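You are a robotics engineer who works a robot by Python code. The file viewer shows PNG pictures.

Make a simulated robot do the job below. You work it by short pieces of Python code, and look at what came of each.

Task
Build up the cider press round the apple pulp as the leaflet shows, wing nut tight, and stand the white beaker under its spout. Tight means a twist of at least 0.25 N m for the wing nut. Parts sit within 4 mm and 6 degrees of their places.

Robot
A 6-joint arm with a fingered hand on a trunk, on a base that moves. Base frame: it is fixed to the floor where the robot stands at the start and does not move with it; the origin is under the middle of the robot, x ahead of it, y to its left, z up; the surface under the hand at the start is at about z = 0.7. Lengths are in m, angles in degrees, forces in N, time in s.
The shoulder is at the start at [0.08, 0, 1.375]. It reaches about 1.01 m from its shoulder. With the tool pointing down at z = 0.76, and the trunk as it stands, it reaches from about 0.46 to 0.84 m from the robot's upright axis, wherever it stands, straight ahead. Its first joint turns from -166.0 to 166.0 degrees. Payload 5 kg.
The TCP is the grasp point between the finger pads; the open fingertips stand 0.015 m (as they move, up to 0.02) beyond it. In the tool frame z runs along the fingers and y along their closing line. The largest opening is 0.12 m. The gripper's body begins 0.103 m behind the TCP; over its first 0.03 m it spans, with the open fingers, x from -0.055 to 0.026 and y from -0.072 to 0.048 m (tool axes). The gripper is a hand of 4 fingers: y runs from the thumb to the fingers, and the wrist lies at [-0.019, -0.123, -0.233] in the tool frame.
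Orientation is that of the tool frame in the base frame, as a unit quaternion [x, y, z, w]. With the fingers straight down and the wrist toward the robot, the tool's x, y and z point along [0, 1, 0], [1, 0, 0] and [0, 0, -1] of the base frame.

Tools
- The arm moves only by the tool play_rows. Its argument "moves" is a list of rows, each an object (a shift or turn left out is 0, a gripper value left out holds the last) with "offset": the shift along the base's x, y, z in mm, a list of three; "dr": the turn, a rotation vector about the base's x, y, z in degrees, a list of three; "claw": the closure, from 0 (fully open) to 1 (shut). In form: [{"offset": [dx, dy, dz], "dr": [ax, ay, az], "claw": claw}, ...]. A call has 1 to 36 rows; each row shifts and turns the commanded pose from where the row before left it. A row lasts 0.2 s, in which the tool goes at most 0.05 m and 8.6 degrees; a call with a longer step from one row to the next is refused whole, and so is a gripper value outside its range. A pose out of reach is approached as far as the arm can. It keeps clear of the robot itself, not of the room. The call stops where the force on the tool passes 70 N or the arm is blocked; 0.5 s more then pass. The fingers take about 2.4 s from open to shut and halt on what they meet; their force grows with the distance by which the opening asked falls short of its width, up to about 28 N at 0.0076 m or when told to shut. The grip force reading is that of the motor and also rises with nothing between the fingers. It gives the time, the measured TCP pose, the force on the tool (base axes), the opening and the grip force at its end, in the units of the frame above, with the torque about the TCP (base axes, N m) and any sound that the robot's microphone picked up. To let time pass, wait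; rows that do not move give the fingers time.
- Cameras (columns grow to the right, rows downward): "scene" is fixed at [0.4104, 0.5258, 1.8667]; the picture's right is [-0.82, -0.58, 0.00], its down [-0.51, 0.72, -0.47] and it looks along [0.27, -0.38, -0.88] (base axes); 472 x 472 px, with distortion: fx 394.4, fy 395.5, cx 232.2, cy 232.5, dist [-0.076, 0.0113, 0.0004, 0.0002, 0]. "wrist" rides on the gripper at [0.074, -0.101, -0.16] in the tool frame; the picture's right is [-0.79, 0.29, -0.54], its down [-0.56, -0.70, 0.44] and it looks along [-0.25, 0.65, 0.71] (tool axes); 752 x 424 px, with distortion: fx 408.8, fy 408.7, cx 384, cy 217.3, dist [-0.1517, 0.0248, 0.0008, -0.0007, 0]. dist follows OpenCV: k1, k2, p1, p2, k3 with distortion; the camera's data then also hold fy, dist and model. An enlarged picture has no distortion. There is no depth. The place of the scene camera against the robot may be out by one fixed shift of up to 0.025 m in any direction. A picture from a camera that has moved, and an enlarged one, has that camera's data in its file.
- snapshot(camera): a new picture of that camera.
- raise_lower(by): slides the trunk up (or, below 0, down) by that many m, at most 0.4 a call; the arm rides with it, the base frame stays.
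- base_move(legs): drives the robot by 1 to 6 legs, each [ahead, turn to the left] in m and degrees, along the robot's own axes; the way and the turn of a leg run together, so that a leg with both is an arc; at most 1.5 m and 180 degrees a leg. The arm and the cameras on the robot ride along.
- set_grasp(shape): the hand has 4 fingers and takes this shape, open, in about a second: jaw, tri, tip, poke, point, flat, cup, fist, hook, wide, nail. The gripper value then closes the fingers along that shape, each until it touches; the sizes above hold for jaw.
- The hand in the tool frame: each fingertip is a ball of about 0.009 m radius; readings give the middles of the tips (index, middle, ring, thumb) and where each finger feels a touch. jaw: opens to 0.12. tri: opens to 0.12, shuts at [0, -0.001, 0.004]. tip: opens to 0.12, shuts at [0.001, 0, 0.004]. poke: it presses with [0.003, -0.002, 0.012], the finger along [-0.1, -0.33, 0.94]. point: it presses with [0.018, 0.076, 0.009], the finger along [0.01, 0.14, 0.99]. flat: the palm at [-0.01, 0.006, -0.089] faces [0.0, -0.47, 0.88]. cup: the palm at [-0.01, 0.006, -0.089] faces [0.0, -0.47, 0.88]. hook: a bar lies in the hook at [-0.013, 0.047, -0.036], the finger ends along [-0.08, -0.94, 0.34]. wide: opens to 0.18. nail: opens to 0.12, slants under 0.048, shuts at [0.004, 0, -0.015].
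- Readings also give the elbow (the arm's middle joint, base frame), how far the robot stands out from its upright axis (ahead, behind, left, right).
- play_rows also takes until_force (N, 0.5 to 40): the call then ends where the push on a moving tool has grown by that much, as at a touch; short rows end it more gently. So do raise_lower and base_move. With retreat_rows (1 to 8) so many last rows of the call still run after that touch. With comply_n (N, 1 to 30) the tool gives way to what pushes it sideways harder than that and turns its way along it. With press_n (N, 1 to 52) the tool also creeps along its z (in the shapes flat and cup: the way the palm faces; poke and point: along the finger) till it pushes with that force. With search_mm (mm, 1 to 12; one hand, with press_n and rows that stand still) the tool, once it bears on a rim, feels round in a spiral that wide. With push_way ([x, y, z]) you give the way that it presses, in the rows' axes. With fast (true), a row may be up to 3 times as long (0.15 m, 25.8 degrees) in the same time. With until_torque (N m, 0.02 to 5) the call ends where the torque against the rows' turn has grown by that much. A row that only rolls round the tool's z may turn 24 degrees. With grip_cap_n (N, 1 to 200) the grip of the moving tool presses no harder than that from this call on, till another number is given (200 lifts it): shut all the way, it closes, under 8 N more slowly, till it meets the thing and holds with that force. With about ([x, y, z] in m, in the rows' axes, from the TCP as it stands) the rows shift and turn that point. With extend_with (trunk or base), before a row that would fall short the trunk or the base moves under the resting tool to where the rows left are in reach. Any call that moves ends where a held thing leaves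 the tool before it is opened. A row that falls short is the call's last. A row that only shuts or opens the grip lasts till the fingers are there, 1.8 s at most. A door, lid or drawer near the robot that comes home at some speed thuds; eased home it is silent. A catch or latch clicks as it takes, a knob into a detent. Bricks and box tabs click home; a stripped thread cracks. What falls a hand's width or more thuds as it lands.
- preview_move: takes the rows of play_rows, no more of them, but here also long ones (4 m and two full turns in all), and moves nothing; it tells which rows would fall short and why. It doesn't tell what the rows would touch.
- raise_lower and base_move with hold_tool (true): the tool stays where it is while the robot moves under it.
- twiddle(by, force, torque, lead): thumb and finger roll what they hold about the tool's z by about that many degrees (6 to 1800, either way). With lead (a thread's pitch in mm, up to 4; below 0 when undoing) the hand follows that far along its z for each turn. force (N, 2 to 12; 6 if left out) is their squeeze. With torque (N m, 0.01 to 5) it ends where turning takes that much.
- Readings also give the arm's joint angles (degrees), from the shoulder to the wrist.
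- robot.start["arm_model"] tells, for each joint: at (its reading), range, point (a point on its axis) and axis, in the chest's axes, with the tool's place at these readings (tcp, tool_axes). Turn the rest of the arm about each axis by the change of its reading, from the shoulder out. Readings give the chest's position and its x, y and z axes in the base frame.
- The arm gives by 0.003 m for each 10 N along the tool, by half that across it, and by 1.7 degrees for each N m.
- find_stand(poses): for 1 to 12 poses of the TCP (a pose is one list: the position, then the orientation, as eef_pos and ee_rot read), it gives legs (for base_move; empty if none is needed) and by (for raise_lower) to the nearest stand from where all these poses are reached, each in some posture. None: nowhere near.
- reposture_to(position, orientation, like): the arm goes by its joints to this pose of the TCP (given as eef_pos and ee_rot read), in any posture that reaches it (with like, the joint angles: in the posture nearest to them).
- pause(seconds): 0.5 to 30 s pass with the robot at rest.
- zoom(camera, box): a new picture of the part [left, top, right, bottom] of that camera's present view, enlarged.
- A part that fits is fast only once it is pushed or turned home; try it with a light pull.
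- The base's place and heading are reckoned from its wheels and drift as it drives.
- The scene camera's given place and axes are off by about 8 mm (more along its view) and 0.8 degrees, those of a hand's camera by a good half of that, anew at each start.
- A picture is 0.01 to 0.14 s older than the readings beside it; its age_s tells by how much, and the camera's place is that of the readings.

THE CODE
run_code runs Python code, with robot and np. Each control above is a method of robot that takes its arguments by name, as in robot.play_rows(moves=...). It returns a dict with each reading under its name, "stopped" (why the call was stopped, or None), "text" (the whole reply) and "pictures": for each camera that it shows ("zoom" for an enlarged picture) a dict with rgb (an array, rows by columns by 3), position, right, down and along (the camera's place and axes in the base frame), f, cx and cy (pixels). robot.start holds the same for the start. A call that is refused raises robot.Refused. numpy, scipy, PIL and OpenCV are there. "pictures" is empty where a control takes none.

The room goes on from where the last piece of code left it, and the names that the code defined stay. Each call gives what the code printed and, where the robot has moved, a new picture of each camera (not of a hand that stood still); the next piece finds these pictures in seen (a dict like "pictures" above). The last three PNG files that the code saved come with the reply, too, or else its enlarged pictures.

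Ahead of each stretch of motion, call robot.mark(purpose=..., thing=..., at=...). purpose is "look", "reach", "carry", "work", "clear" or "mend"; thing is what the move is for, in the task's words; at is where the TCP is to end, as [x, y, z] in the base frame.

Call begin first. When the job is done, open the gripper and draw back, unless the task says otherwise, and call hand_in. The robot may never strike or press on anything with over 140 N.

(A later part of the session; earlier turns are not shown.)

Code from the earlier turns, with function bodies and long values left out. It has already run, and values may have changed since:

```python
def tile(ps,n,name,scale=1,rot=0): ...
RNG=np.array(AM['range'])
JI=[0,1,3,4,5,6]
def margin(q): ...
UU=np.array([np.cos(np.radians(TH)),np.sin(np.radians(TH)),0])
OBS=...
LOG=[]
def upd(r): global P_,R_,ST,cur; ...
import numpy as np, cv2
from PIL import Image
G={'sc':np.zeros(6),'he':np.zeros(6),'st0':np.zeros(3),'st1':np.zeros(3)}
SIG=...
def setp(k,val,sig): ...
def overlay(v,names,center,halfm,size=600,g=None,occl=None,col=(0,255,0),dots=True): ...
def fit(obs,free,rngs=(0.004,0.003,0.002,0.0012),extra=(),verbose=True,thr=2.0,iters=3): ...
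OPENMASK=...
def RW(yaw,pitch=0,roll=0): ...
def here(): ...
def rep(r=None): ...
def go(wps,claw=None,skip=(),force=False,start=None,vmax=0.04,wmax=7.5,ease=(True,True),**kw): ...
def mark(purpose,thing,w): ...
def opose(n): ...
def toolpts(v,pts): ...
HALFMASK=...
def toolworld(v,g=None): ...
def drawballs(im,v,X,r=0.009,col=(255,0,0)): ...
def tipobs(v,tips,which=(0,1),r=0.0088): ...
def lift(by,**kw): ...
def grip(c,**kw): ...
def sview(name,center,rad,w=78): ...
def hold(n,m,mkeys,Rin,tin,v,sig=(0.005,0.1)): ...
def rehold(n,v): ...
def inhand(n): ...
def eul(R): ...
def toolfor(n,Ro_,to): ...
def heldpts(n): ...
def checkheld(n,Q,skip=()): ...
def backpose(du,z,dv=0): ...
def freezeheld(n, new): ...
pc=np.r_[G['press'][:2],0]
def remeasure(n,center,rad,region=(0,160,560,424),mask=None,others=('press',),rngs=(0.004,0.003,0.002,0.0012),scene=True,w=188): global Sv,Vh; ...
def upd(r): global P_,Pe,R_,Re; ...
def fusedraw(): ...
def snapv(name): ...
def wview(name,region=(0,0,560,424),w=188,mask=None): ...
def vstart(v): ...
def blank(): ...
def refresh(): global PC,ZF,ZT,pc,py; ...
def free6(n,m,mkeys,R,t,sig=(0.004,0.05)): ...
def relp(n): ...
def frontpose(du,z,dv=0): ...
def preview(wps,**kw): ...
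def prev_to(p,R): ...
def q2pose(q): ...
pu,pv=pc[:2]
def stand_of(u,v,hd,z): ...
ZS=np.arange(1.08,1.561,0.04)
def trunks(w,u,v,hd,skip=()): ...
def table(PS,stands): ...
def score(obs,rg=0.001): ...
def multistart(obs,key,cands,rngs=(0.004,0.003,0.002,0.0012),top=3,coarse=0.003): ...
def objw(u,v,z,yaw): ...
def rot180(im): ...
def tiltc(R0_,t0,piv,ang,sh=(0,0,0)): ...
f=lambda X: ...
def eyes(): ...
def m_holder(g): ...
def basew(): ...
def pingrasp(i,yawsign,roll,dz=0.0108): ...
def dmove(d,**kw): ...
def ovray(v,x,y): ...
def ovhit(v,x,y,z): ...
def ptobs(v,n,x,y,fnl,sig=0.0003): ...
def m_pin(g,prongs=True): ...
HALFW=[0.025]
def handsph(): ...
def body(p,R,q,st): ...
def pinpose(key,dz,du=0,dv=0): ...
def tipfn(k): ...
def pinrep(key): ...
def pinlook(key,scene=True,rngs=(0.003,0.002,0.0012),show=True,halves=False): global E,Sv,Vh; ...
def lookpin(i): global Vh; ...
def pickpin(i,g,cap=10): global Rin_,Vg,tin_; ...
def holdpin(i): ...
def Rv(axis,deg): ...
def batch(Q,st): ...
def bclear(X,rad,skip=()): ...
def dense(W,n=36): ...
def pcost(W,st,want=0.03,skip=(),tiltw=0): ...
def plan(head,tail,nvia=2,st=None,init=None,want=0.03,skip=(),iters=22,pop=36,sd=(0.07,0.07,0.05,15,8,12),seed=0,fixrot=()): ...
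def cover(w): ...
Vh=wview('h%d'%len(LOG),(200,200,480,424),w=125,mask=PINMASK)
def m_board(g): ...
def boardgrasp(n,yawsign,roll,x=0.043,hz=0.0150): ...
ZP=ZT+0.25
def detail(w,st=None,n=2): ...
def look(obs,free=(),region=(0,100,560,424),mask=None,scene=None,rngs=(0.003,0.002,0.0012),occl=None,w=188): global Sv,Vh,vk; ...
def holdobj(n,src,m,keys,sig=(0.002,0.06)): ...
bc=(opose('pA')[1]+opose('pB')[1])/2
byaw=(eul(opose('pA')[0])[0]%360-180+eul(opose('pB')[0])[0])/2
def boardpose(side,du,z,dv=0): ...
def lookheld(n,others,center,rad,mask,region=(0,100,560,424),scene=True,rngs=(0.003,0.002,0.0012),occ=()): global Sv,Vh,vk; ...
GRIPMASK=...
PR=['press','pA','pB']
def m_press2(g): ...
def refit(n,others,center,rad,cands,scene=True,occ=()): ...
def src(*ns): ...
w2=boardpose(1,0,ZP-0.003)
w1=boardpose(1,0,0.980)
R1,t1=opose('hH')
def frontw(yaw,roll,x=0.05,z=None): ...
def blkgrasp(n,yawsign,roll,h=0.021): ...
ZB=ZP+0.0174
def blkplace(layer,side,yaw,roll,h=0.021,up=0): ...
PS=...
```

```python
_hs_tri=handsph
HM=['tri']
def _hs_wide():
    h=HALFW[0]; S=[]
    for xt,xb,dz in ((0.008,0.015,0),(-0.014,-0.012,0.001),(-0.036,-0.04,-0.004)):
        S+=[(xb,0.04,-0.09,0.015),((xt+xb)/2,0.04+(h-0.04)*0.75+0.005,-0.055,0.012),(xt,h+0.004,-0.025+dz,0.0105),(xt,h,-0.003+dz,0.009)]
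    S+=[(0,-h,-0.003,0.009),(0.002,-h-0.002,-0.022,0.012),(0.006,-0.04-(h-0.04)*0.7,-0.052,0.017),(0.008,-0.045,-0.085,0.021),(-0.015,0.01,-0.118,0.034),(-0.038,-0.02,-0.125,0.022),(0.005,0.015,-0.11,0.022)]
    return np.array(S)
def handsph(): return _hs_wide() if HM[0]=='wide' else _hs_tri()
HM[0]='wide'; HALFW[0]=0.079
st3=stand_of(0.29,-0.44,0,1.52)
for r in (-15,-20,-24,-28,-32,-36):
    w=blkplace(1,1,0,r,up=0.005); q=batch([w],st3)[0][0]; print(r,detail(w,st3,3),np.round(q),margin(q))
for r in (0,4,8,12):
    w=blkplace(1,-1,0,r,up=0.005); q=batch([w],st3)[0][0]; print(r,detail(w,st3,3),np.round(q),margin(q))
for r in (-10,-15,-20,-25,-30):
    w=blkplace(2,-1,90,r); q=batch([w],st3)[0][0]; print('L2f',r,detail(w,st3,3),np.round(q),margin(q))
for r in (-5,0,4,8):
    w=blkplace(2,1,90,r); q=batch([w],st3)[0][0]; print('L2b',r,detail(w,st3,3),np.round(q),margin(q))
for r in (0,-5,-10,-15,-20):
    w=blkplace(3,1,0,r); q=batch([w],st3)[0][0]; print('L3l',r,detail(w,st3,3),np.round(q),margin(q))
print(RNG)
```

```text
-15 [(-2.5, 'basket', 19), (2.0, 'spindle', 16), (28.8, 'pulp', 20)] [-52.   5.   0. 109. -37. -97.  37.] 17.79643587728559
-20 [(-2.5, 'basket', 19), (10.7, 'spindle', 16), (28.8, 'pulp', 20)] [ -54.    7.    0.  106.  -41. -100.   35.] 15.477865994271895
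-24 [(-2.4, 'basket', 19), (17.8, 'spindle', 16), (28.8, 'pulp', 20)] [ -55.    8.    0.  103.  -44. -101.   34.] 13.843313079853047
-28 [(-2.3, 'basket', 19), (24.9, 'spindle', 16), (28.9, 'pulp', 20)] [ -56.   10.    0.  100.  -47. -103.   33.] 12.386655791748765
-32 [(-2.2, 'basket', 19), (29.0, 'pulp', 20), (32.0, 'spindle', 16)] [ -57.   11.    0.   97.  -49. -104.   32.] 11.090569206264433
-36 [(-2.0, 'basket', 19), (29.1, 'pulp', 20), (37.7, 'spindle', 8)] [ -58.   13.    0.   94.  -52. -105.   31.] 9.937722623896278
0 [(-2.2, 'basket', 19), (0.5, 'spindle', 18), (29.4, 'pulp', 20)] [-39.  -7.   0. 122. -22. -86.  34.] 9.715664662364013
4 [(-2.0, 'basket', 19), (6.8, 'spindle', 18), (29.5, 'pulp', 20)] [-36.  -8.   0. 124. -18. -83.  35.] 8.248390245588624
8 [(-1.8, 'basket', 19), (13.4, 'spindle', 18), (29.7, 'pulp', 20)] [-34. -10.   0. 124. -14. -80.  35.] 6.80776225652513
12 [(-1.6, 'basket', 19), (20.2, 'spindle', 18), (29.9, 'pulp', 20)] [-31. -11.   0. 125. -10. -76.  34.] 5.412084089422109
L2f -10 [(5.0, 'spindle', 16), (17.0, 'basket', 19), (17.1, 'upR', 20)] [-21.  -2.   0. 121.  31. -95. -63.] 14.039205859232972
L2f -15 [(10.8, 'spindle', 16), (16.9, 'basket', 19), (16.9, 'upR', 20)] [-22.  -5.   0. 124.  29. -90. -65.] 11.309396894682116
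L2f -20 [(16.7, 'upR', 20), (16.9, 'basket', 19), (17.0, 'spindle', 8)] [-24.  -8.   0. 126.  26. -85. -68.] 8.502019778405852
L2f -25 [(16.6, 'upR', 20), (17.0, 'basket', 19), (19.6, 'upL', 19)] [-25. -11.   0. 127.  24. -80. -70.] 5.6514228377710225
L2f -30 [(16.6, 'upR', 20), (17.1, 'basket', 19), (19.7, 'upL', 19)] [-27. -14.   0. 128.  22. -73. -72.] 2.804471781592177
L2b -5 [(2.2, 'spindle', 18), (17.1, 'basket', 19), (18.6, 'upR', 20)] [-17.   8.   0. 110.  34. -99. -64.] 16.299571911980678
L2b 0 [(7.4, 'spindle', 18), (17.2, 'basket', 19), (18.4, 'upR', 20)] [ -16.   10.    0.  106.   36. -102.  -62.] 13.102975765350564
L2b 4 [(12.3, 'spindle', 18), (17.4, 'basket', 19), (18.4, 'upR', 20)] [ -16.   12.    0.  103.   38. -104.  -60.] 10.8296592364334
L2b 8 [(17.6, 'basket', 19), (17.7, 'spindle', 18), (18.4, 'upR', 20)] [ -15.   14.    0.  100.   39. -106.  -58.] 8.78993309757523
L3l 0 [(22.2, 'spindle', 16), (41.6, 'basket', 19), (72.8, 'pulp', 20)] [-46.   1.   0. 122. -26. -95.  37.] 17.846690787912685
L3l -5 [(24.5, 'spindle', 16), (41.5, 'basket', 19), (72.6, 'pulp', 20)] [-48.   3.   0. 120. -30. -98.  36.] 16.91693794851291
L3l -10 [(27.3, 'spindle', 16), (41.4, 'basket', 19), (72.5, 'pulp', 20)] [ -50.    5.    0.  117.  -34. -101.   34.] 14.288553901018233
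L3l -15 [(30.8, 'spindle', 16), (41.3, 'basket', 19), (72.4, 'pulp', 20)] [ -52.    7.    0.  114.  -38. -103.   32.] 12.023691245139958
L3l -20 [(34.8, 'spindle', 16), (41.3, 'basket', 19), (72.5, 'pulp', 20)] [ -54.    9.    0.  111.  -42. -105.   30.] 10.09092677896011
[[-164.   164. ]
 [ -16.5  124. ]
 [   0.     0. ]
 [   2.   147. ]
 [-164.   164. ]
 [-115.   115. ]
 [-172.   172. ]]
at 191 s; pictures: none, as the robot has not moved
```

```python
HM[0]='tri'; HALFW[0]=0.031
for s in [(0.29,-0.44,0),(0.30,-0.46,-10),(0.31,-0.46,-20)]:
  print(s)
  for r in (-10,-15,-20):
    for x in (0.045,0.05):
      w=frontw(90,r,x); st=stand_of(*s,1.52); q=batch([w],st)[0][0]; print(r,x,detail(w,st,2),np.round(q),round(margin(q),1))
    for z in (1.16,1.2,1.24):
      w=boardgrasp('H2',-1,r,0.05); st=stand_of(*s,z); q,over=batch([w],st)[:2]; print('   pick',z,detail(w,st,2),np.round(q[0]),round(margin(q[0]),1),over)
```

```text
(0.29, -0.44, 0)
-10 0.045 [(-6.9, 'spindle', 5), (5.8, 'basket', 13)] [-22.  -6.   0. 120.  31. -91. -65.] 11.0
-10 0.05 [(-1.9, 'spindle', 5), (5.8, 'basket', 13)] [-22.  -6.   0. 121.  30. -91. -64.] 10.3
   pick 1.16 [(23.8, 'table', 13), (30.4, 'wall', -3)] [   2.   49.    0.   56.  -40. -111.   76.] 4.1 [0.]
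   pick 1.2 [(23.8, 'table', 13), (30.4, 'wall', -3)] [   2.   48.    0.   51.  -38. -106.   80.] 8.7 [0.]
   pick 1.24 [(23.8, 'table', 13), (30.4, 'wall', -3)] [   2.   48.    0.   44.  -37. -101.   85.] 14.2 [0.]
-15 0.045 [(-2.0, 'spindle', 5), (5.8, 'basket', 13)] [-23.  -8.   0. 123.  28. -86. -67.] 8.2
-15 0.05 [(3.0, 'spindle', 5), (5.8, 'basket', 13)] [-24.  -9.   0. 123.  28. -86. -66.] 7.5
   pick 1.16 [(17.9, 'wall', -3), (23.8, 'table', 13)] [   3.   53.    0.   47.  -39. -111.   76.] 4.0 [0.]
   pick 1.2 [(17.9, 'wall', -3), (23.8, 'table', 13)] [   3.   53.    0.   40.  -38. -106.   81.] 9.3 [0.]
   pick 1.24 [(17.9, 'wall', -3), (23.8, 'table', 13)] [  3.  55.   0.  29. -37. -99.  86.] 16.2 [0.]
-20 0.045 [(3.0, 'spindle', 5), (5.8, 'basket', 13)] [-25. -11.   0. 124.  26. -81. -69.] 5.3
-20 0.05 [(5.8, 'basket', 13), (8.0, 'spindle', 5)] [-25. -12.   0. 125.  26. -80. -68.] 4.7
   pick 1.16 [(6.2, 'wall', -3), (23.8, 'table', 13)] [   3.   59.    0.   34.  -39. -109.   77.] 5.7 [0.]
   pick 1.2 [(6.2, 'wall', -3), (23.8, 'table', 13)] [   3.   62.    0.   20.  -37. -101.   84.] 14.0 [0.0063]
   pick 1.24 [(6.2, 'wall', -3), (23.8, 'table', 13)] [  3.  62.   0.  14. -37. -96.  88.] 11.8 [0.0199]
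(0.3, -0.46, -10)
-10 0.045 [(-6.9, 'spindle', 5), (5.8, 'basket', 13)] [-38.  -5.   0. 120.  28. -88. -60.] 11.9
-10 0.05 [(-1.9, 'spindle', 5), (5.8, 'basket', 13)] [-38.  -5.   0. 120.  28. -88. -59.] 11.3
   pick 1.16 [(23.8, 'table', 13), (30.4, 'wall', -3)] [ -10.   47.    0.   60.  -40. -114.   77.] 1.0 [0.]
   pick 1.2 [(23.8, 'table', 13), (30.4, 'wall', -3)] [ -10.   46.    0.   55.  -39. -110.   81.] 5.5 [0.]
   pick 1.24 [(23.8, 'table', 13), (30.4, 'wall', -3)] [ -10.   46.    0.   48.  -37. -104.   86.] 10.7 [0.]
-15 0.045 [(-2.0, 'spindle', 5), (5.8, 'basket', 13)] [-40.  -7.   0. 122.  25. -83. -61.] 9.2
-15 0.05 [(3.0, 'spindle', 5), (5.8, 'basket', 13)] [-40.  -8.   0. 122.  25. -83. -61.] 8.6
   pick 1.16 [(17.9, 'wall', -3), (23.8, 'table', 13)] [ -10.   51.    0.   51.  -40. -114.   77.] 0.6 [0.]
   pick 1.2 [(17.9, 'wall', -3), (23.8, 'table', 13)] [ -10.   51.    0.   45.  -38. -110.   81.] 5.5 [0.]
   pick 1.24 [(17.9, 'wall', -3), (23.8, 'table', 13)] [ -10.   51.    0.   37.  -37. -103.   86.] 11.6 [0.]
-20 0.045 [(3.0, 'spindle', 5), (5.8, 'basket', 13)] [-41. -10.   0. 123.  22. -78. -63.] 6.5
-20 0.05 [(5.8, 'basket', 13), (8.0, 'spindle', 5)] [-42. -11.   0. 124.  22. -78. -62.] 5.9
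   pick 1.16 [(6.2, 'wall', -3), (23.8, 'table', 13)] [ -10.   56.    0.   40.  -39. -114.   78.] 1.3 [0.]
   pick 1.2 [(6.2, 'wall', -3), (23.8, 'table', 13)] [ -10.   57.    0.   31.  -37. -108.   83.] 7.5 [0.]
   pick 1.24 [(6.2, 'wall', -3), (23.8, 'table', 13)] [-10.  62.   0.  14. -36. -97.  90.] 11.8 [0.0111]
(0.31, -0.46, -20)
-10 0.045 [(-6.9, 'spindle', 5), (5.8, 'basket', 13)] [-50.  -4.   0. 119.  27. -87. -58.] 12.0
-10 0.05 [(-1.9, 'spindle', 5), (5.8, 'basket', 13)] [-51.  -5.   0. 120.  27. -87. -57.] 11.4
   pick 1.16 [(23.8, 'table', 13), (30.4, 'wall', -3)] [ -22.   46.    0.   62.  -40. -116.   78.] -0.6 [0.]
   pick 1.2 [(23.8, 'table', 13), (30.4, 'wall', -3)] [ -22.   45.    0.   57.  -39. -111.   82.] 3.9 [0.]
   pick 1.24 [(23.8, 'table', 13), (30.4, 'wall', -3)] [ -22.   44.    0.   51.  -37. -106.   86.] 8.9 [0.]
-15 0.045 [(-2.0, 'spindle', 5), (5.8, 'basket', 13)] [-52.  -7.   0. 122.  24. -82. -59.] 9.4
-15 0.05 [(3.0, 'spindle', 5), (5.8, 'basket', 13)] [-53.  -8.   0. 122.  23. -82. -59.] 8.8
   pick 1.16 [(17.9, 'wall', -3), (23.8, 'table', 13)] [ -21.   50.    0.   54.  -40. -116.   77.] -1.2 [0.]
   pick 1.2 [(17.9, 'wall', -3), (23.8, 'table', 13)] [ -21.   49.    0.   48.  -38. -111.   81.] 3.6 [0.]
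   pick 1.24 [(17.9, 'wall', -3), (23.8, 'table', 13)] [ -21.   50.    0.   40.  -37. -106.   86.] 9.3 [0.]
-20 0.045 [(3.0, 'spindle', 5), (5.8, 'basket', 13)] [-54. -10.   0. 123.  21. -77. -60.] 6.8
-20 0.05 [(5.8, 'basket', 13), (8.0, 'spindle', 5)] [-55. -10.   0. 124.  20. -77. -60.] 6.2
   pick 1.16 [(6.2, 'wall', -3), (23.8, 'table', 13)] [ -21.   54.    0.   44.  -39. -116.   77.] -0.8 [0.]
   pick 1.2 [(6.2, 'wall', -3), (23.8, 'table', 13)] [ -21.   55.    0.   36.  -37. -110.   82.] 4.9 [0.]
   pick 1.24 [(6.2, 'wall', -3), (23.8, 'table', 13)] [ -21.   58.    0.   22.  -36. -101.   89.] 13.6 [0.0053]
at 191 s; pictures: none, as the robot has not moved
```

```python
def _hs_jaw():
    h=HALFW[0]; S=[]
    for xt,xb,dz in ((0.008,0.015,0),(-0.014,-0.012,0.0),(-0.036,-0.04,-0.005)):
        S+=[(xb,0.04,-0.09,0.015),((xt+xb)/2,0.038+0.42*h,-0.042,0.012),(xt,0.012+0.85*h,-0.017+dz,0.0105),(xt,h,0.005+dz,0.009)]
    S+=[(0.002,-0.005-h,-0.018,0.012),(0.006,-0.03-0.48*h,-0.05,0.017),(0.008,-0.04,-0.085,0.021),(-0.015,0.01,-0.118,0.034),(-0.038,-0.02,-0.125,0.022),(0.005,0.015,-0.11,0.022)]
    return np.array(S)
def handsph(): return {'wide':_hs_wide,'jaw':_hs_jaw,'tri':_hs_tri}[HM[0]]()
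def best_over(ws,s,zs=ZS,skip=('table',)):
    out=[]
    for z in zs:
        st=stand_of(*s,z); q,over,X,rad,_,_=batch(ws,st); c,nm=bclear(X[:,:20],rad[:20]); c2,nm2=bclear(X[:,20:],rad[20:],skip)
        m=np.minimum(q[:,JI]-RNG[JI,0],RNG[JI,1]-q[:,JI]).min(1); out.append((np.where((over>0)|(m<2),-1,np.minimum(c,c2+0.012)),m,[a if x<y+0.012 else b for a,b,x,y in zip(nm,nm2,c,c2)]))
    return out
HM[0]='jaw'; HALFW[0]=0.032
R6,t6=opose('B6'); C=[]
for off in (-0.03,0.03):
  for pit in (-10,0,10,20):
    for roll in (-40,-30,-20,-10,0,8):
      C.append(np.r_[t6+R6@[off,0,0.017],87.5,pit,roll])
C=np.array(C)
for s in [(0.30,-0.45,0),(0.33,-0.47,0),(0.36,-0.47,0),(0.33,-0.51,0),(0.25,-0.55,0)]:
    o=best_over(C,s); M=np.array([a[0] for a in o]); print(s)
    for i in np.argsort(-M.max(0))[:6]:
        k=M[:,i].argmax(); print('   ',np.round(C[i],3),'trunk',ZS[k],'clear %.3f'%M[k,i],o[k][2][i],'m %.0f'%o[k][1][i])
```

```text
(0.3, -0.45, 0)
    [ 1.032 -0.146  0.717 87.5   20.     0.   ] trunk 1.1600000000000001 clear 0.017 upR m 34
    [  1.092  -0.148   0.717  87.5    20.    -20.   ] trunk 1.2400000000000002 clear 0.016 upR m 29
    [  1.092  -0.148   0.717  87.5    20.    -10.   ] trunk 1.12 clear 0.016 upR m 39
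    [ 1.032 -0.146  0.717 87.5   20.     8.   ] trunk 1.12 clear 0.014 upR m 29
    [  1.032  -0.146   0.717  87.5    20.    -10.   ] trunk 1.2800000000000002 clear 0.013 upR m 29
    [  1.092  -0.148   0.717  87.5    20.    -30.   ] trunk 1.2400000000000002 clear 0.008 upR m 45
(0.33, -0.47, 0)
    [ 1.032 -0.146  0.717 87.5   20.     0.   ] trunk 1.2000000000000002 clear 0.029 upR m 36
    [  1.092  -0.148   0.717  87.5    20.    -10.   ] trunk 1.1600000000000001 clear 0.028 upR m 42
    [  1.092  -0.148   0.717  87.5    20.    -20.   ] trunk 1.2800000000000002 clear 0.027 upR m 30
    [ 1.032 -0.146  0.717 87.5   20.     8.   ] trunk 1.1600000000000001 clear 0.026 upR m 30
    [  1.032  -0.146   0.717  87.5    20.    -10.   ] trunk 1.3200000000000003 clear 0.025 upR m 29
    [  1.092  -0.148   0.717  87.5    20.    -30.   ] trunk 1.2400000000000002 clear 0.019 upR m 49
(0.36, -0.47, 0)
    [  1.032  -0.146   0.717  87.5    20.    -10.   ] trunk 1.3600000000000003 clear 0.033 upR m 28
    [ 1.032 -0.146  0.717 87.5   20.     0.   ] trunk 1.2400000000000002 clear 0.032 upR m 38
    [  1.092  -0.148   0.717  87.5    20.    -20.   ] trunk 1.3200000000000003 clear 0.031 upR m 32
    [  1.092  -0.148   0.717  87.5    20.    -10.   ] trunk 1.2000000000000002 clear 0.031 upR m 43
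    [ 1.032 -0.146  0.717 87.5   10.     0.   ] trunk 1.3200000000000003 clear 0.029 upR m 30
    [ 1.032 -0.146  0.717 87.5   20.     8.   ] trunk 1.2000000000000002 clear 0.029 upR m 31
(0.33, -0.51, 0)
    [ 1.032 -0.146  0.717 87.5   20.     0.   ] trunk 1.2000000000000002 clear 0.047 upR m 40
    [  1.092  -0.148   0.717  87.5    20.    -20.   ] trunk 1.2400000000000002 clear 0.040 upR m 39
    [  1.092  -0.148   0.717  87.5    20.    -10.   ] trunk 1.1600000000000001 clear 0.040 wall m 41
    [  1.032  -0.146   0.717  87.5    20.    -10.   ] trunk 1.2400000000000002 clear 0.038 upR m 49
    [ 1.032 -0.146  0.717 87.5   20.     8.   ] trunk 1.12 clear 0.032 wall m 30
    [  1.092  -0.148   0.717  87.5    20.    -30.   ] trunk 1.2800000000000002 clear 0.031 upR m 40
(0.25, -0.55, 0)
    [  1.032  -0.146   0.717  87.5    20.    -10.   ] trunk 1.12 clear 0.044 upR m 30
    [  1.092  -0.148   0.717  87.5    20.    -30.   ] trunk 1.12 clear 0.029 tray m 36
    [  1.032  -0.146   0.717  87.5    20.    -20.   ] trunk 1.1600000000000001 clear 0.027 tray m 42
    [  1.032  -0.146   0.717  87.5    10.    -10.   ] trunk 1.08 clear 0.022 upR m 35
    [  1.092  -0.148   0.717  87.5    10.    -30.   ] trunk 1.12 clear 0.018 upR m 35
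    [  1.032  -0.146   0.717  87.5    10.    -20.   ] trunk 1.2000000000000002 clear 0.010 upR m 33
at 191 s; pictures: none, as the robot has not moved
```

```python
HM[0]='tri'; HALFW[0]=0.031
gH2=boardgrasp('H2',-1,-12,0.052)
hd=np.radians(basew()[2]); dbase=0.125*np.array([np.cos(hd),np.sin(hd),0]); print(basew(),gH2)
st3=stand_of(basew()[0]+dbase[0],basew()[1]+dbase[1],basew()[2],1.24)
HM[0]='jaw'
for dz in (0,0.04,0.07):
    w=gH2+[0,0,dz,0,0,0]; q,ov=batch([w],st3)[:2]; print(detail(w,st3,3),np.round(q[0]),margin(q[0]),ov)
HM[0]='tri'
wend=gH2.copy(); wend[:3]+=-dbase+[0,0,0.07+ST[3]-1.24]; print(wend)
h=here()
W=plan([h,h+[0,0,0.035,0,0,0]],[wend],nvia=2,init=[[0.82,-0.27,1.08,60,0,4],[0.87,-0.42,1.12,-10,0,-4]],want=0.04)
preview(W)
```

```text
(np.float64(0.169), np.float64(-0.426), -20.6) [  1.0099  -0.5901   0.7367 -94.6847   0.     -12.    ]
[(21.1, 'table', 3), (23.3, 'wall', -3), (111.3, 'upR', -17)] [ -23.   54.    0.   31.  -36. -100.   91.] 14.89103814204148 [0.]
[(23.3, 'wall', -3), (61.1, 'table', 3), (109.0, 'upR', -17)] [ -23.   53.    0.   41.  -37. -107.   86.] 8.10165841093962 [0.]
[(23.3, 'wall', -3), (91.1, 'table', 3), (109.0, 'upR', -17)] [ -23.   53.    0.   46.  -38. -111.   83.] 4.106859588911931 [0.]
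[  0.8929  -0.5461   1.1245 -94.6847   0.     -12.    ]
cost 34.2 over 0.000 margin 4.1 q6max -80 clear mm [  5  33  37  38  51  66  81  97 115 132 149 166 179 184 190 177 160 145] basket
[[  0.854  -0.269   1.037  45.683  -5.698   3.417]
 [  0.913  -0.408   1.07  -26.959 -10.395  -6.65 ]]
every row is in reach
fingertips at the last pose, as now bent (base frame): [[1.021, -0.33, 1.117], [1.0, -0.335, 1.122], [0.987, -0.297, 1.196], [1.0, -0.269, 1.122]]
at 191 s; pictures: scene, wrist
```

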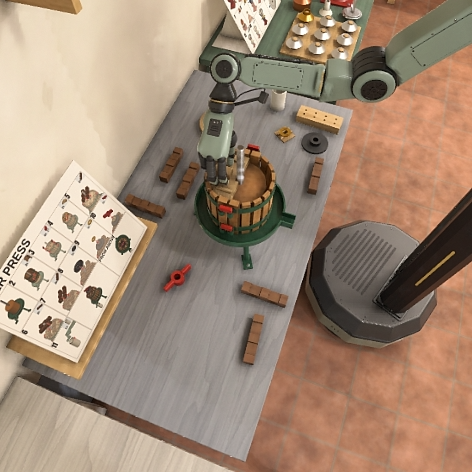

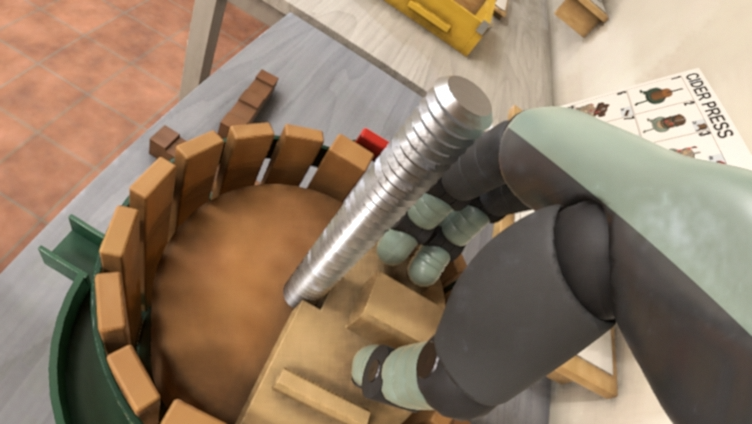

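```python
wpre=gH2+[-0.025,0,0.07,0,-6,3]
q,ov=batch([wpre],st3)[:2]; print(detail(wpre,st3,3),np.round(q[0]),margin(q[0]),ov)
wend=wpre.copy(); wend[:3]+=-dbase+[0,0,ST[3]-1.24]
W=plan([h,h+[0,0,0.035,0,0,0]],[wend],nvia=2,init=W[1:3],want=0.04,iters=12)
mark('reach','half board',wend)
go(W)
```

```text
[(57.2, 'wall', -3), (90.5, 'table', 13), (120.1, 'upR', -17)] [ -21.   45.    0.   64.  -34. -116.   78.] -0.6175626507689316 [0.]
cost 33.8 over 0.000 margin -0.7 q6max -80 clear mm [  5  33  37  38  50  65  80  97 114 131 148 165 178 186 196 189 179 174] basket
[[  0.854  -0.269   1.037  45.683  -5.698   3.417]
 [  0.913  -0.408   1.07  -26.959 -10.395  -6.65 ]]
rows 28 joint margin -0.7 min elbow 63 max dq 7 clear (0.022, 'spindle', 0) BAD [(27, [6])] qend [ -21.   45.    0.   64.  -34. -116.   79.]
Traceback (most recent call last):
  File "code113", line 6, in <module>
    go(W)
    ~~^^^
  File "code19", line 59, in go
    if not force and (not ok or c<0): raise RuntimeError('path refused by my check')
                                      ^^^^^^^^^^^^^^^^^^^^^^^^^^^^^^^^^^^^^^^^^^^^^^
RuntimeError: path refused by my check
at 191 s; pictures: none, as the robot has not moved
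```

```python
for dp in (0,4,8):
  for dr in (-3,0,3):
    wpre=gH2+[-0.025,0,0.06,0,dp,dr]
    q,ov=batch([wpre],st3)[:2]; print(dp,dr,detail(wpre,st3,2),np.round(q[0]),round(margin(q[0]),1),ov)
```

```text
0 -3 [(41.1, 'wall', -3), (83.8, 'table', 13)] [ -23.   50.    0.   51.  -39. -114.   80.] 0.8 [0.]
0 0 [(48.3, 'wall', -3), (83.8, 'table', 13)] [ -23.   47.    0.   56.  -39. -114.   80.] 1.0 [0.]
0 3 [(55.8, 'wall', -3), (83.7, 'table', 13)] [ -23.   45.    0.   60.  -39. -114.   81.] 1.4 [0.]
4 -3 [(40.2, 'wall', -3), (81.7, 'table', 14)] [ -24.   50.    0.   48.  -42. -114.   82.] 1.4 [0.]
4 0 [(47.4, 'wall', -3), (81.6, 'table', 14)] [ -24.   47.    0.   54.  -43. -113.   82.] 1.6 [0.]
4 3 [(54.9, 'wall', -3), (81.6, 'table', 14)] [ -25.   45.    0.   59.  -43. -113.   82.] 2.1 [0.]
8 -3 [(39.5, 'wall', -3), (79.6, 'table', 14)] [ -25.   50.    0.   46.  -46. -113.   83.] 2.1 [0.]
8 0 [(46.6, 'wall', -3), (79.5, 'table', 14)] [ -26.   48.    0.   51.  -46. -113.   83.] 2.2 [0.]
8 3 [(54.0, 'wall', -3), (79.5, 'table', 14)] [ -26.   45.    0.   56.  -47. -112.   83.] 2.7 [0.]
at 191 s; pictures: none, as the robot has not moved
```

```python
st3=st3[:3]+(1.25,)
wpre=gH2+[-0.012,0,0.055,0,0,2]
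for w in (wpre,gH2):
    q,ov=batch([w],st3)[:2]; print(detail(w,st3,2),np.round(q[0]),round(margin(q[0]),1),ov)
wend=wpre.copy(); wend[:3]+=-dbase+[0,0,ST[3]-1.25]
W=plan([h,h+[0,0,0.035,0,0,0]],[wend],nvia=2,init=[[0.854,-0.269,1.037,45,-3,3.4],[0.90,-0.408,1.07,-27,-5,-5]],want=0.04,iters=12)
mark('reach','half board',wend)
go(W)
```

```text
[(40.3, 'wall', -3), (78.8, 'table', 13)] [ -23.   48.    0.   52.  -38. -110.   84.] 5.0 [0.]
[(23.3, 'wall', -3), (23.8, 'table', 13)] [-23.  55.   0.  27. -36. -98.  93.] 17.2 [0.0013]
cost 34.1 over 0.000 margin 4.9 q6max -78 clear mm [  5  33  37  39  50  63  77  93 109 126 142 155 168 182 197 198 179 163] basket
[[  0.854  -0.269   1.037  45.     -3.      3.4  ]
 [  0.9    -0.408   1.07  -27.     -5.     -5.   ]]
rows 28 joint margin 4.9 min elbow 52 max dq 7 clear (0.022, 'spindle', 0)  [] qend [ -23.   48.    0.   52.  -38. -110.   84.]
t 196.7 stop None W [ 0.8815 -0.5465  1.0992] [-94.5   0.1  -9.9] F [-0.1  0.3 -0.9] T [ 0.01  0.02 -0.01] w 0.0446 gf 0.1 trunk 1.558 q [-23.0, 47.8, 0.0, 52.0, -38.2, -109.8, 83.4]
   > joints allow a turn about the tool's z of: [20.0, -170.0]
   err [ 0.6 -0.4 -0.3] [0.2  0.07 0.11]
at 197 s; pictures: scene, wrist
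```

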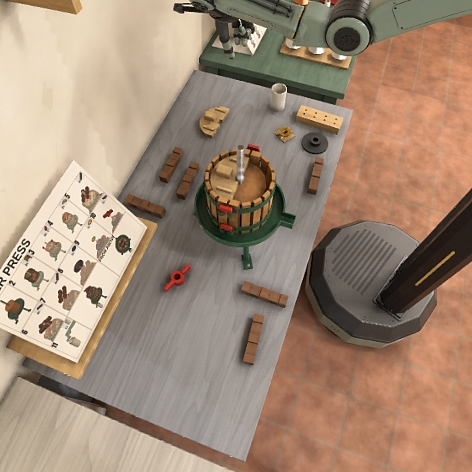

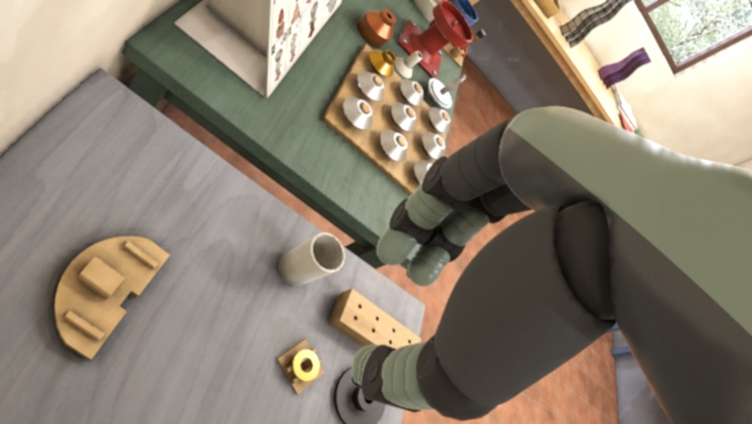

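```python
Vw=wview('w1',(0,0,560,424),w=150,mask=HALFMASK); SIG['v_w1']=np.r_[[0.0012]*3,[0.002]*3]
fit([(Vw,'H2',['H2']),(Vw,'hol',['hol'])],['v_w1'],verbose=2)
Sv=sview('s',[pu,pv,0.97],0.10); fit([(Sv,'pH1',['pH1']+PR)],['pH1'],rngs=(0.002,0.0012)); relp('pH1')
im=overlay(Vw,['H2'],[1.05,-0.7,0.70],0.2,900); Image.fromarray(im).save('b.png')
tile([overlay(Vw,[],[0.70,-0.63,0.72],0.05,600),overlay(Vw,[],[0.775,-0.73,0.75],0.08,600),overlay(Sv,['pH1'],[pu,pv,0.97],0.10,600,occl=['pH1']+PR)],3,'a.png')
im=overlay(Vw,['H2'],[1.05,-0.7,0.70],0.2,900)
```

```text
w1/H2:113/119,0.19 w1/hol:44/51,0.10
   v_w1 [-0.0009  0.0004 -0.0007  0.0005  0.0015  0.    ] +- [0.7 0.7 0.6 1.4 1.2 0.6]
s/pH1:91/102,0.15
   pH1 [-0.0004 -0.0004 -0.0002 -0.0006 -0.0006  0.0002] +- [0.4 1.  1.4 6.4 7.9 3.6]
pH1 ypr [-0.79 -0.19 -0.13] rel mm [  0.4   0.4 250. ]
at 197 s; pictures: b.png, a.png
```

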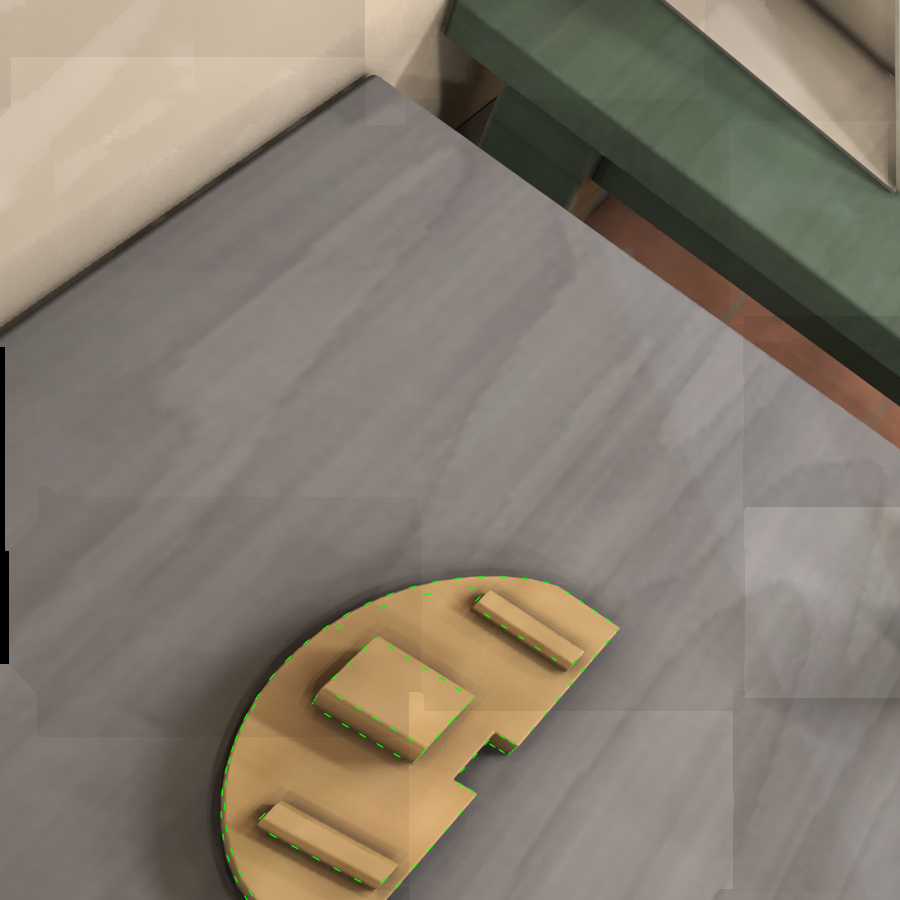

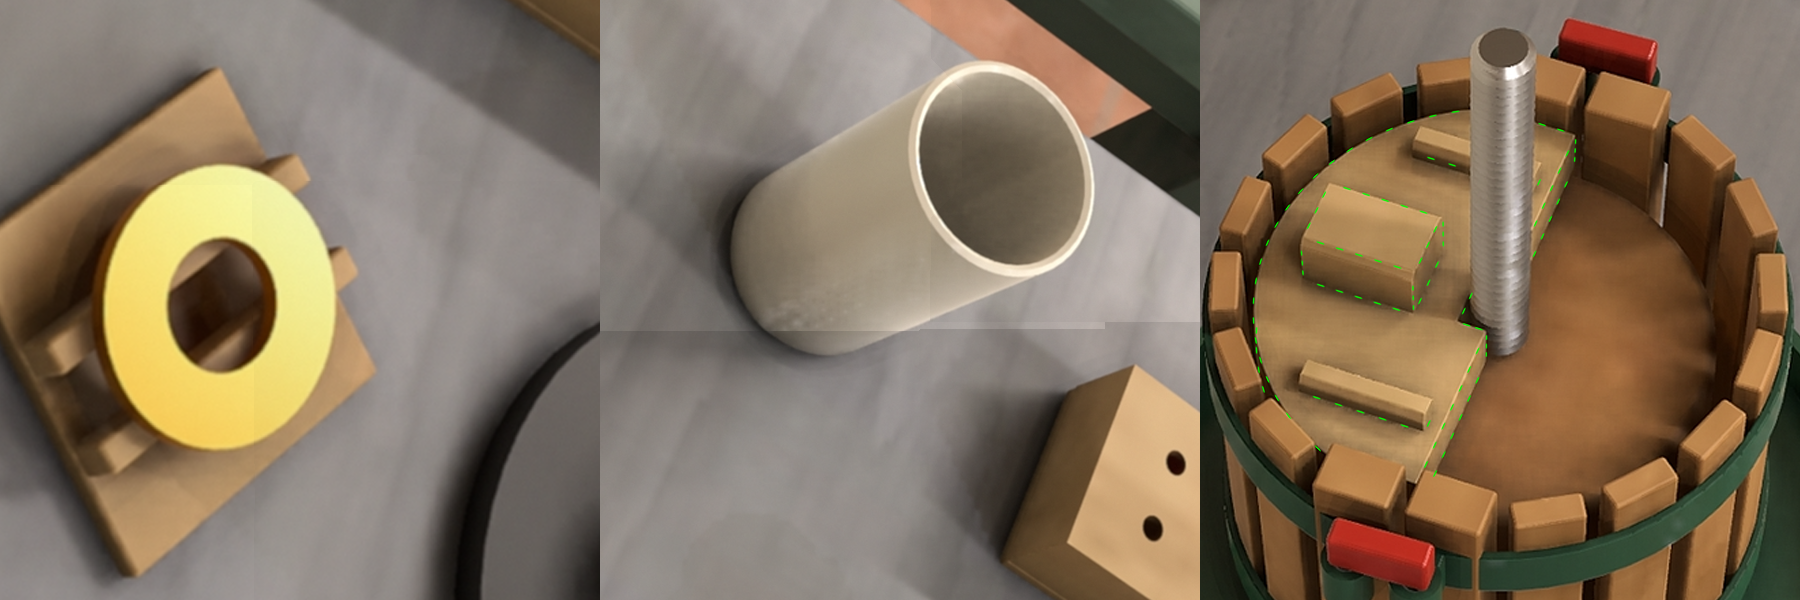

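```python
print(ovhit(Vw,372,76,ZT),ovhit(Vw,0,338,ZT))
mark('reach','half board',wpre)
upd(robot.set_grasp(shape='jaw')); HM[0]='jaw'; HALFW[0]=0.069
upd(robot.base_move(legs=[[0.125,0]])); rep()
setp('st3',G['st2'].copy(),[.01,.01,.02]); STAND=3; print(basew(),here())
```

```text
[ 1.1809 -0.8395  0.7004] [ 1.1791 -0.6475  0.7004]
t 199.2 stop None W [ 0.9972 -0.5894  1.1   ] [-94.4   0.   -9.8] F [-0.8  0.2 -0.1] T [-0.02 -0.06  0.02] w 0.1133 gf 0.1 trunk 1.557 q [-23.1, 47.6, 0.0, 52.4, -38.2, -110.0, 83.3]
(np.float64(0.285), np.float64(-0.469), -20.6) [  0.9972  -0.5894   1.1    -94.3804   0.0432  -9.7905]
at 199 s; pictures: scene, wrist
```

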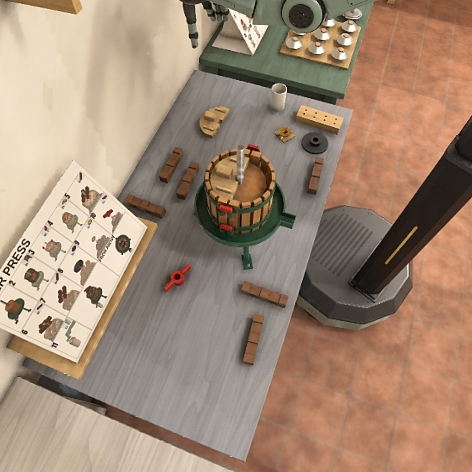

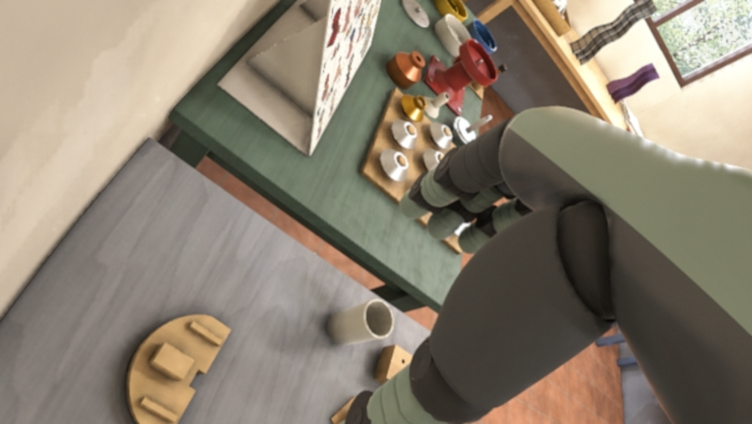

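```python
OBS['wall']=lambda P:1.18-P@UU
Vw2=wview('w2',(0,100,460,424),w=150,mask=OPENMASK)
cands=[[a,b,c] for a in (-.004,0,.004) for b in (-.004,0,.004) for c in (-.005,0,.005)]
multistart([(Vw2,'H2',['H2'])],'st3',cands)
print(here())
lift(1.25-ST[3])
```

```text
start [0 0 0] -> [-0.005   0.0038  0.0093] 84.0
  start [ 0.     0.    -0.005] -> [-0.005   0.0038  0.0093] 84.1
  start [-0.004  0.     0.005] -> [-0.005   0.0038  0.0093] 84.1
[  0.9962  -0.5896   1.1    -94.3506   0.0432  -9.7905]
t 208.5 stop None W [ 0.9969 -0.5909  0.7925] [-94.4   0.1  -9.9] F [-1.4 -0.6  0.6] T [ 0.03 -0.01  0.  ] w 0.1133 gf 0.2 trunk 1.251 q [-23.1, 47.6, 0.0, 52.5, -38.3, -110.0, 83.2]
at 209 s; pictures: scene, wrist, 1089_zoom.png, 1090_zoom.png, 1091_zoom.png
```

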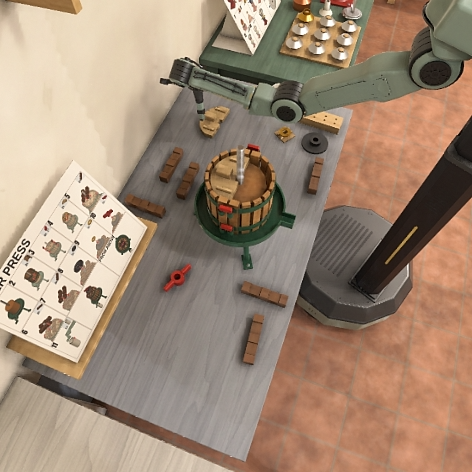

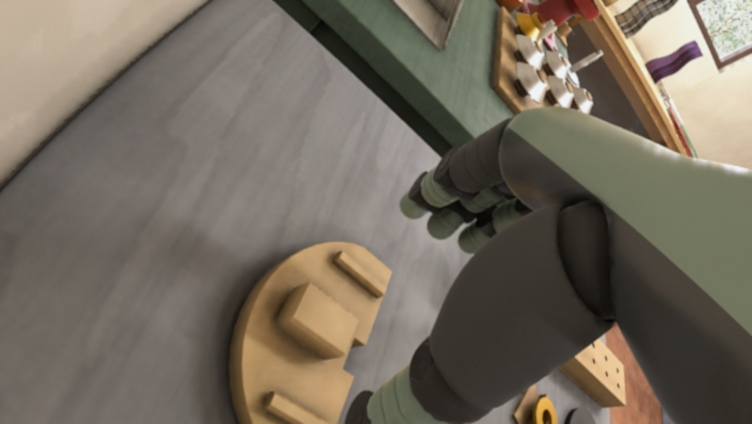

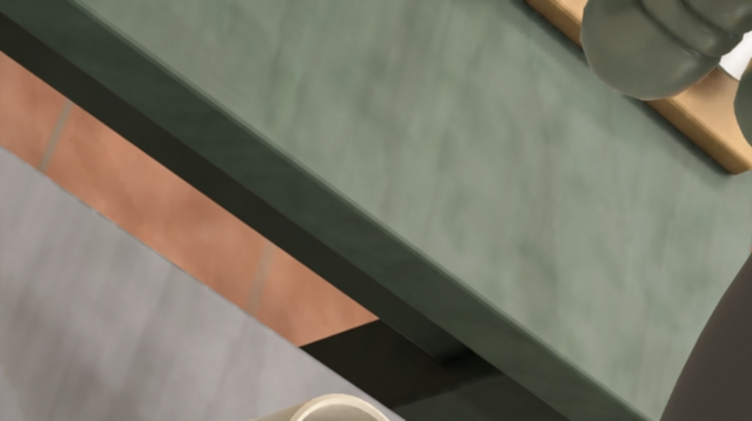

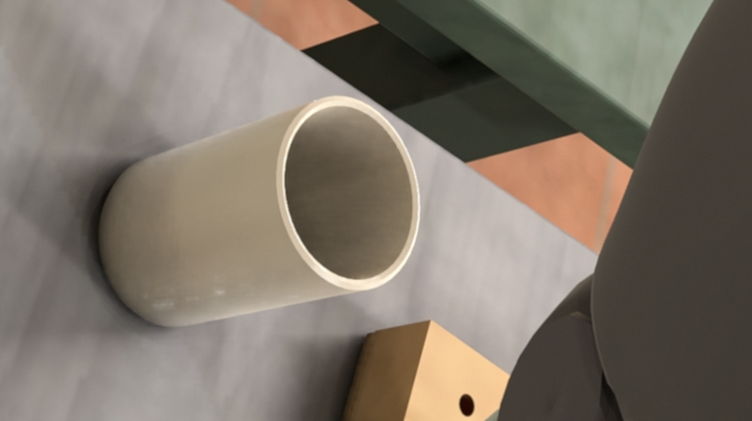

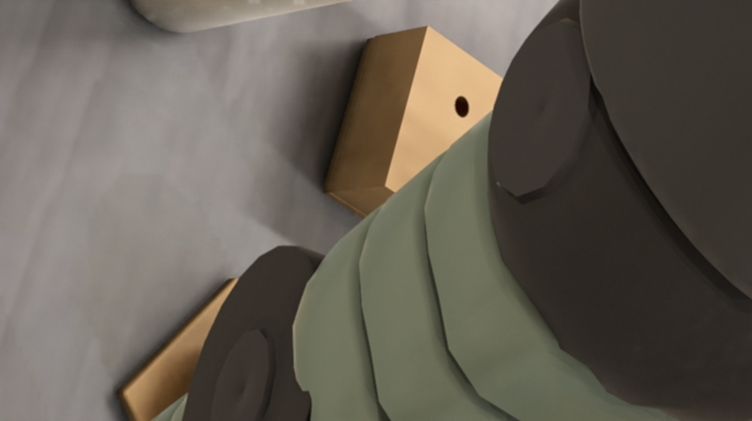

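```python
look(['H2'],region=(150,180,450,424),mask=OPENMASK,w=150)
print(cur['fingertips'])
gH2=boardgrasp('H2',-1,-12,0.051,hz=0.0145)
print(gH2,vstart(Vh))
Image.fromarray(overlay(Vh,['H2'],opose('H2')[1]+[0.03,0,0.02],0.09,700)).save('a.png')
R,t=opose('H2'); Rg=RW(*gH2[3:])
for tp in ([0.008,0.024,0.005],[-0.014,0.024,0.005],[-0.036,0.024,0],[0,-0.024,0.004]): print(np.round(R.T@(gH2[:3]+Rg@tp-t)-[0,0,0.0174],4))
```

```text
h78/H2:106/126,0.14
   v_h78 [-0.0001  0.0014 -0.0007  0.001   0.0001 -0.0001] +- [0.5 0.5 0.6 1.8 1.8 1.8]
[[0.0076, 0.0674, 0.0046], [-0.0147, 0.0696, 0.0048], [-0.0358, 0.0702, 0.0003], [0.0004, -0.07, 0.0021]]
[  1.0089  -0.59     0.7362 -94.6847   0.     -12.    ] [  0.9968  -0.5894   0.7917 -94.3734   0.0485  -9.8817]
[ 0.0586 -0.024   0.0118]
[ 0.0371 -0.024   0.0164]
[ 0.0166 -0.024   0.0259]
[0.051  0.024  0.0145]
at 211 s; pictures: a.png
```

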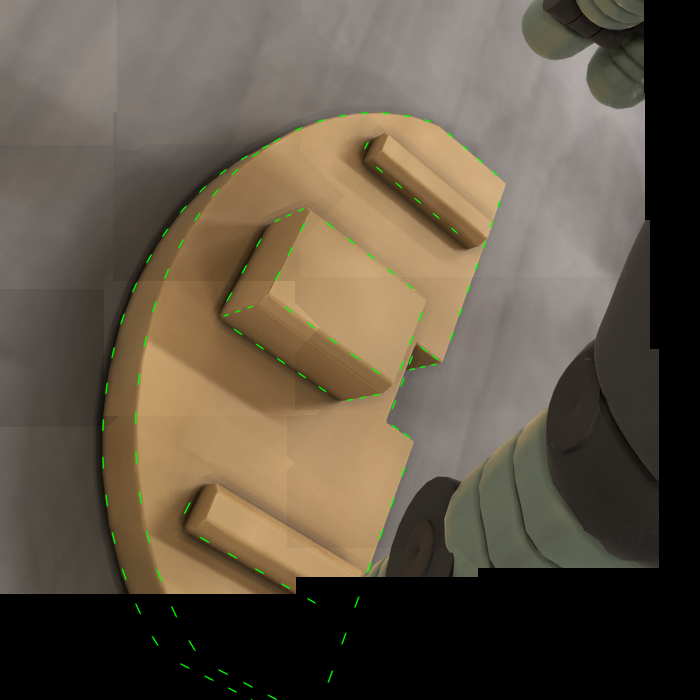

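```python
g=gH2.copy(); g[:3]+=RW(*g[3:])@[0,0.0015,0]+[0,0,0.0005]
HALFW[0]=0.031
mark('reach','half board',g)
go([g+[0,0,0.025,0,0,0],g],claw=0.62,start=vstart(Vh),vmax=0.008,force=True)
look(['H2'],region=(150,180,450,424),mask=HALFMASK,w=150)
print(vstart(Vh)-g,cur['fingertips'])
Image.fromarray(overlay(Vh,['H2'],opose('H2')[1]+[0.03,0,0.02],0.09,700)).save('a.png')
```

```text
rows 10 joint margin 5.6 min elbow 27 max dq 4 clear (0.021, 'table', 9)  [] qend [-23.  56.   0.  27. -36. -98.  93.]
t 214.0 stop None W [ 1.0092 -0.5934  0.7364] [-94.7  -0.  -12.2] F [-0.8  0.5 -0.1] T [-0.03 -0.   -0.03] w 0.045 gf 0.0 trunk 1.251 q [-22.7, 55.8, 0.0, 26.3, -35.6, -97.4, 92.9]
   > joints allow a turn about the tool's z of: [0.0, -150.0]
   err [ 0.4 -1.9 -0.3] [ 0.03 -0.01 -0.16]
h79/H2:55/82,0.14
   v_h79 [-0.0002  0.0014 -0.0004  0.0007 -0.     -0.0005] +- [0.6 0.6 0.8 1.9 1.9 1.9]
[ 0.0001 -0.0003 -0.0008 -0.0033 -0.0481 -0.1629] [[0.0079, 0.0312, 0.0053], [-0.0135, 0.0321, 0.0048], [-0.035, 0.033, 0.0004], [0.0, -0.0341, 0.0045]]
at 214 s; pictures: scene, wrist, a.png
```

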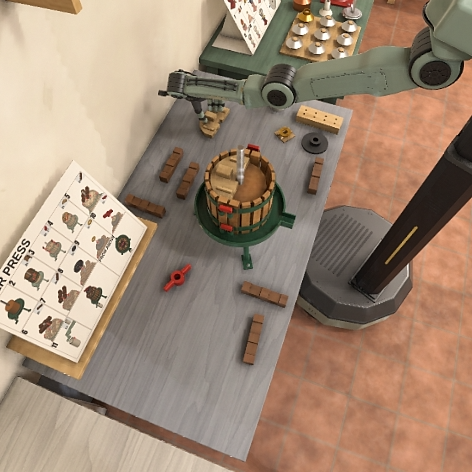

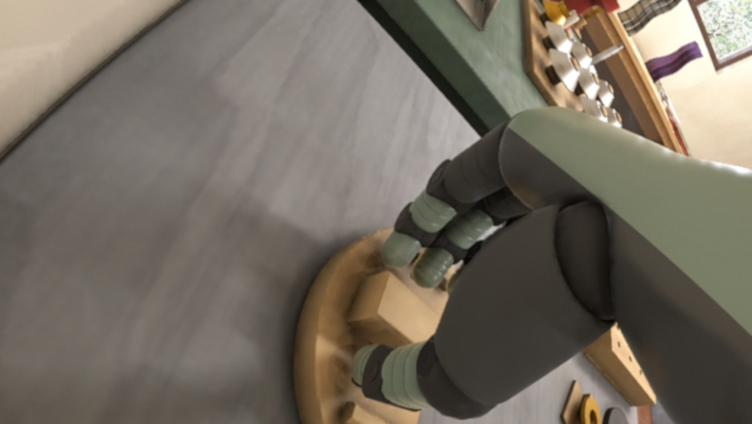

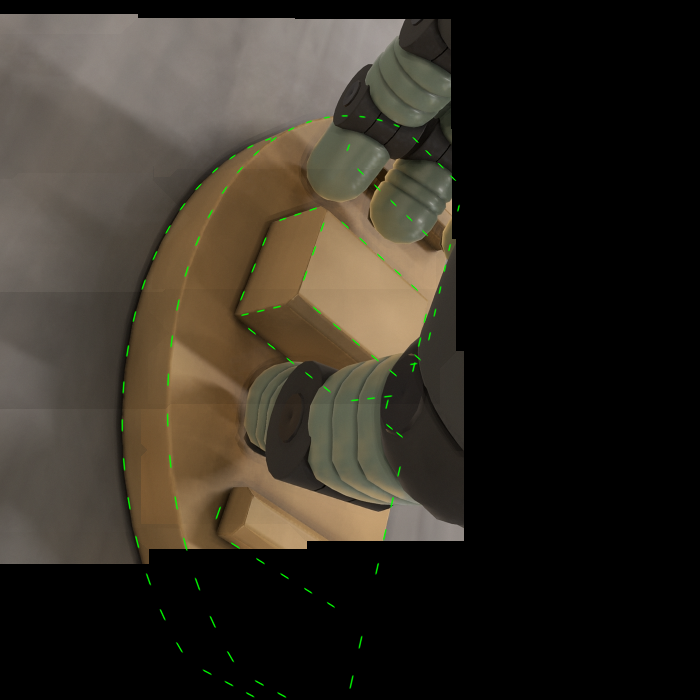

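```python
grip(0.85,grip_cap_n=18); print(cur['fingertips'])
holdobj('hH','H2',m_board,['bdd'])
Vh=wview('h%d'%len(LOG),(150,180,450,424),w=150,mask=GRIPMASK); rehold('hH',Vh); vk='v_'+Vh['name']; G[vk]=G['v_h79'].copy()
fit([(Vh,'hH',['hH'])],['hH'],rngs=(0.003,0.002,0.0012))
Image.fromarray(overlay(Vh,['hH'],opose('H2')[1]+[0.03,0,0.02],0.09,700)).save('a.png')
print(boardpose(-1,0.012,0.986),boardpose(-1,0,ZP))
```

```text
t 215.5 stop None W [ 1.0092 -0.5937  0.7365] [-94.7   0.1 -12.1] F [-0.   0.3 -0.8] T [-0.04  0.   -0.02] w 0.0234 gf 17.7 trunk 1.251 q [-22.7, 55.8, 0.0, 26.3, -35.7, -97.4, 93.0]
   > mean force: [-0.05, -0.05, 0.07]
   > touch: [[0.0082, 0.0143, 0.005], [-0.014, 0.0138, 0.0046], -, [-0.0003, -0.0139, 0.0037]]
   > joints allow a turn about the tool's z of: [0.0, -150.0]
[[0.0077, 0.02, 0.0054], [-0.0134, 0.0209, 0.0049], [-0.0348, 0.0159, 0.0003], [0.0, -0.0205, 0.0025]]
in hand [-0.0434 -0.0021  0.0457]
h80/hH:47/71,0.11
   hH [-0.0001  0.002  -0.0003 -0.0019  0.0004  0.0202] +- [ 0.3  0.5  1.  18.8 11.6  8.7]
[  0.6726  -0.1969   1.0213  90.9991  -0.2812 -12.1108] [  0.6846  -0.1969   0.9857  90.9991  -0.2812 -12.1108]
at 216 s; pictures: scene, wrist, a.png
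```

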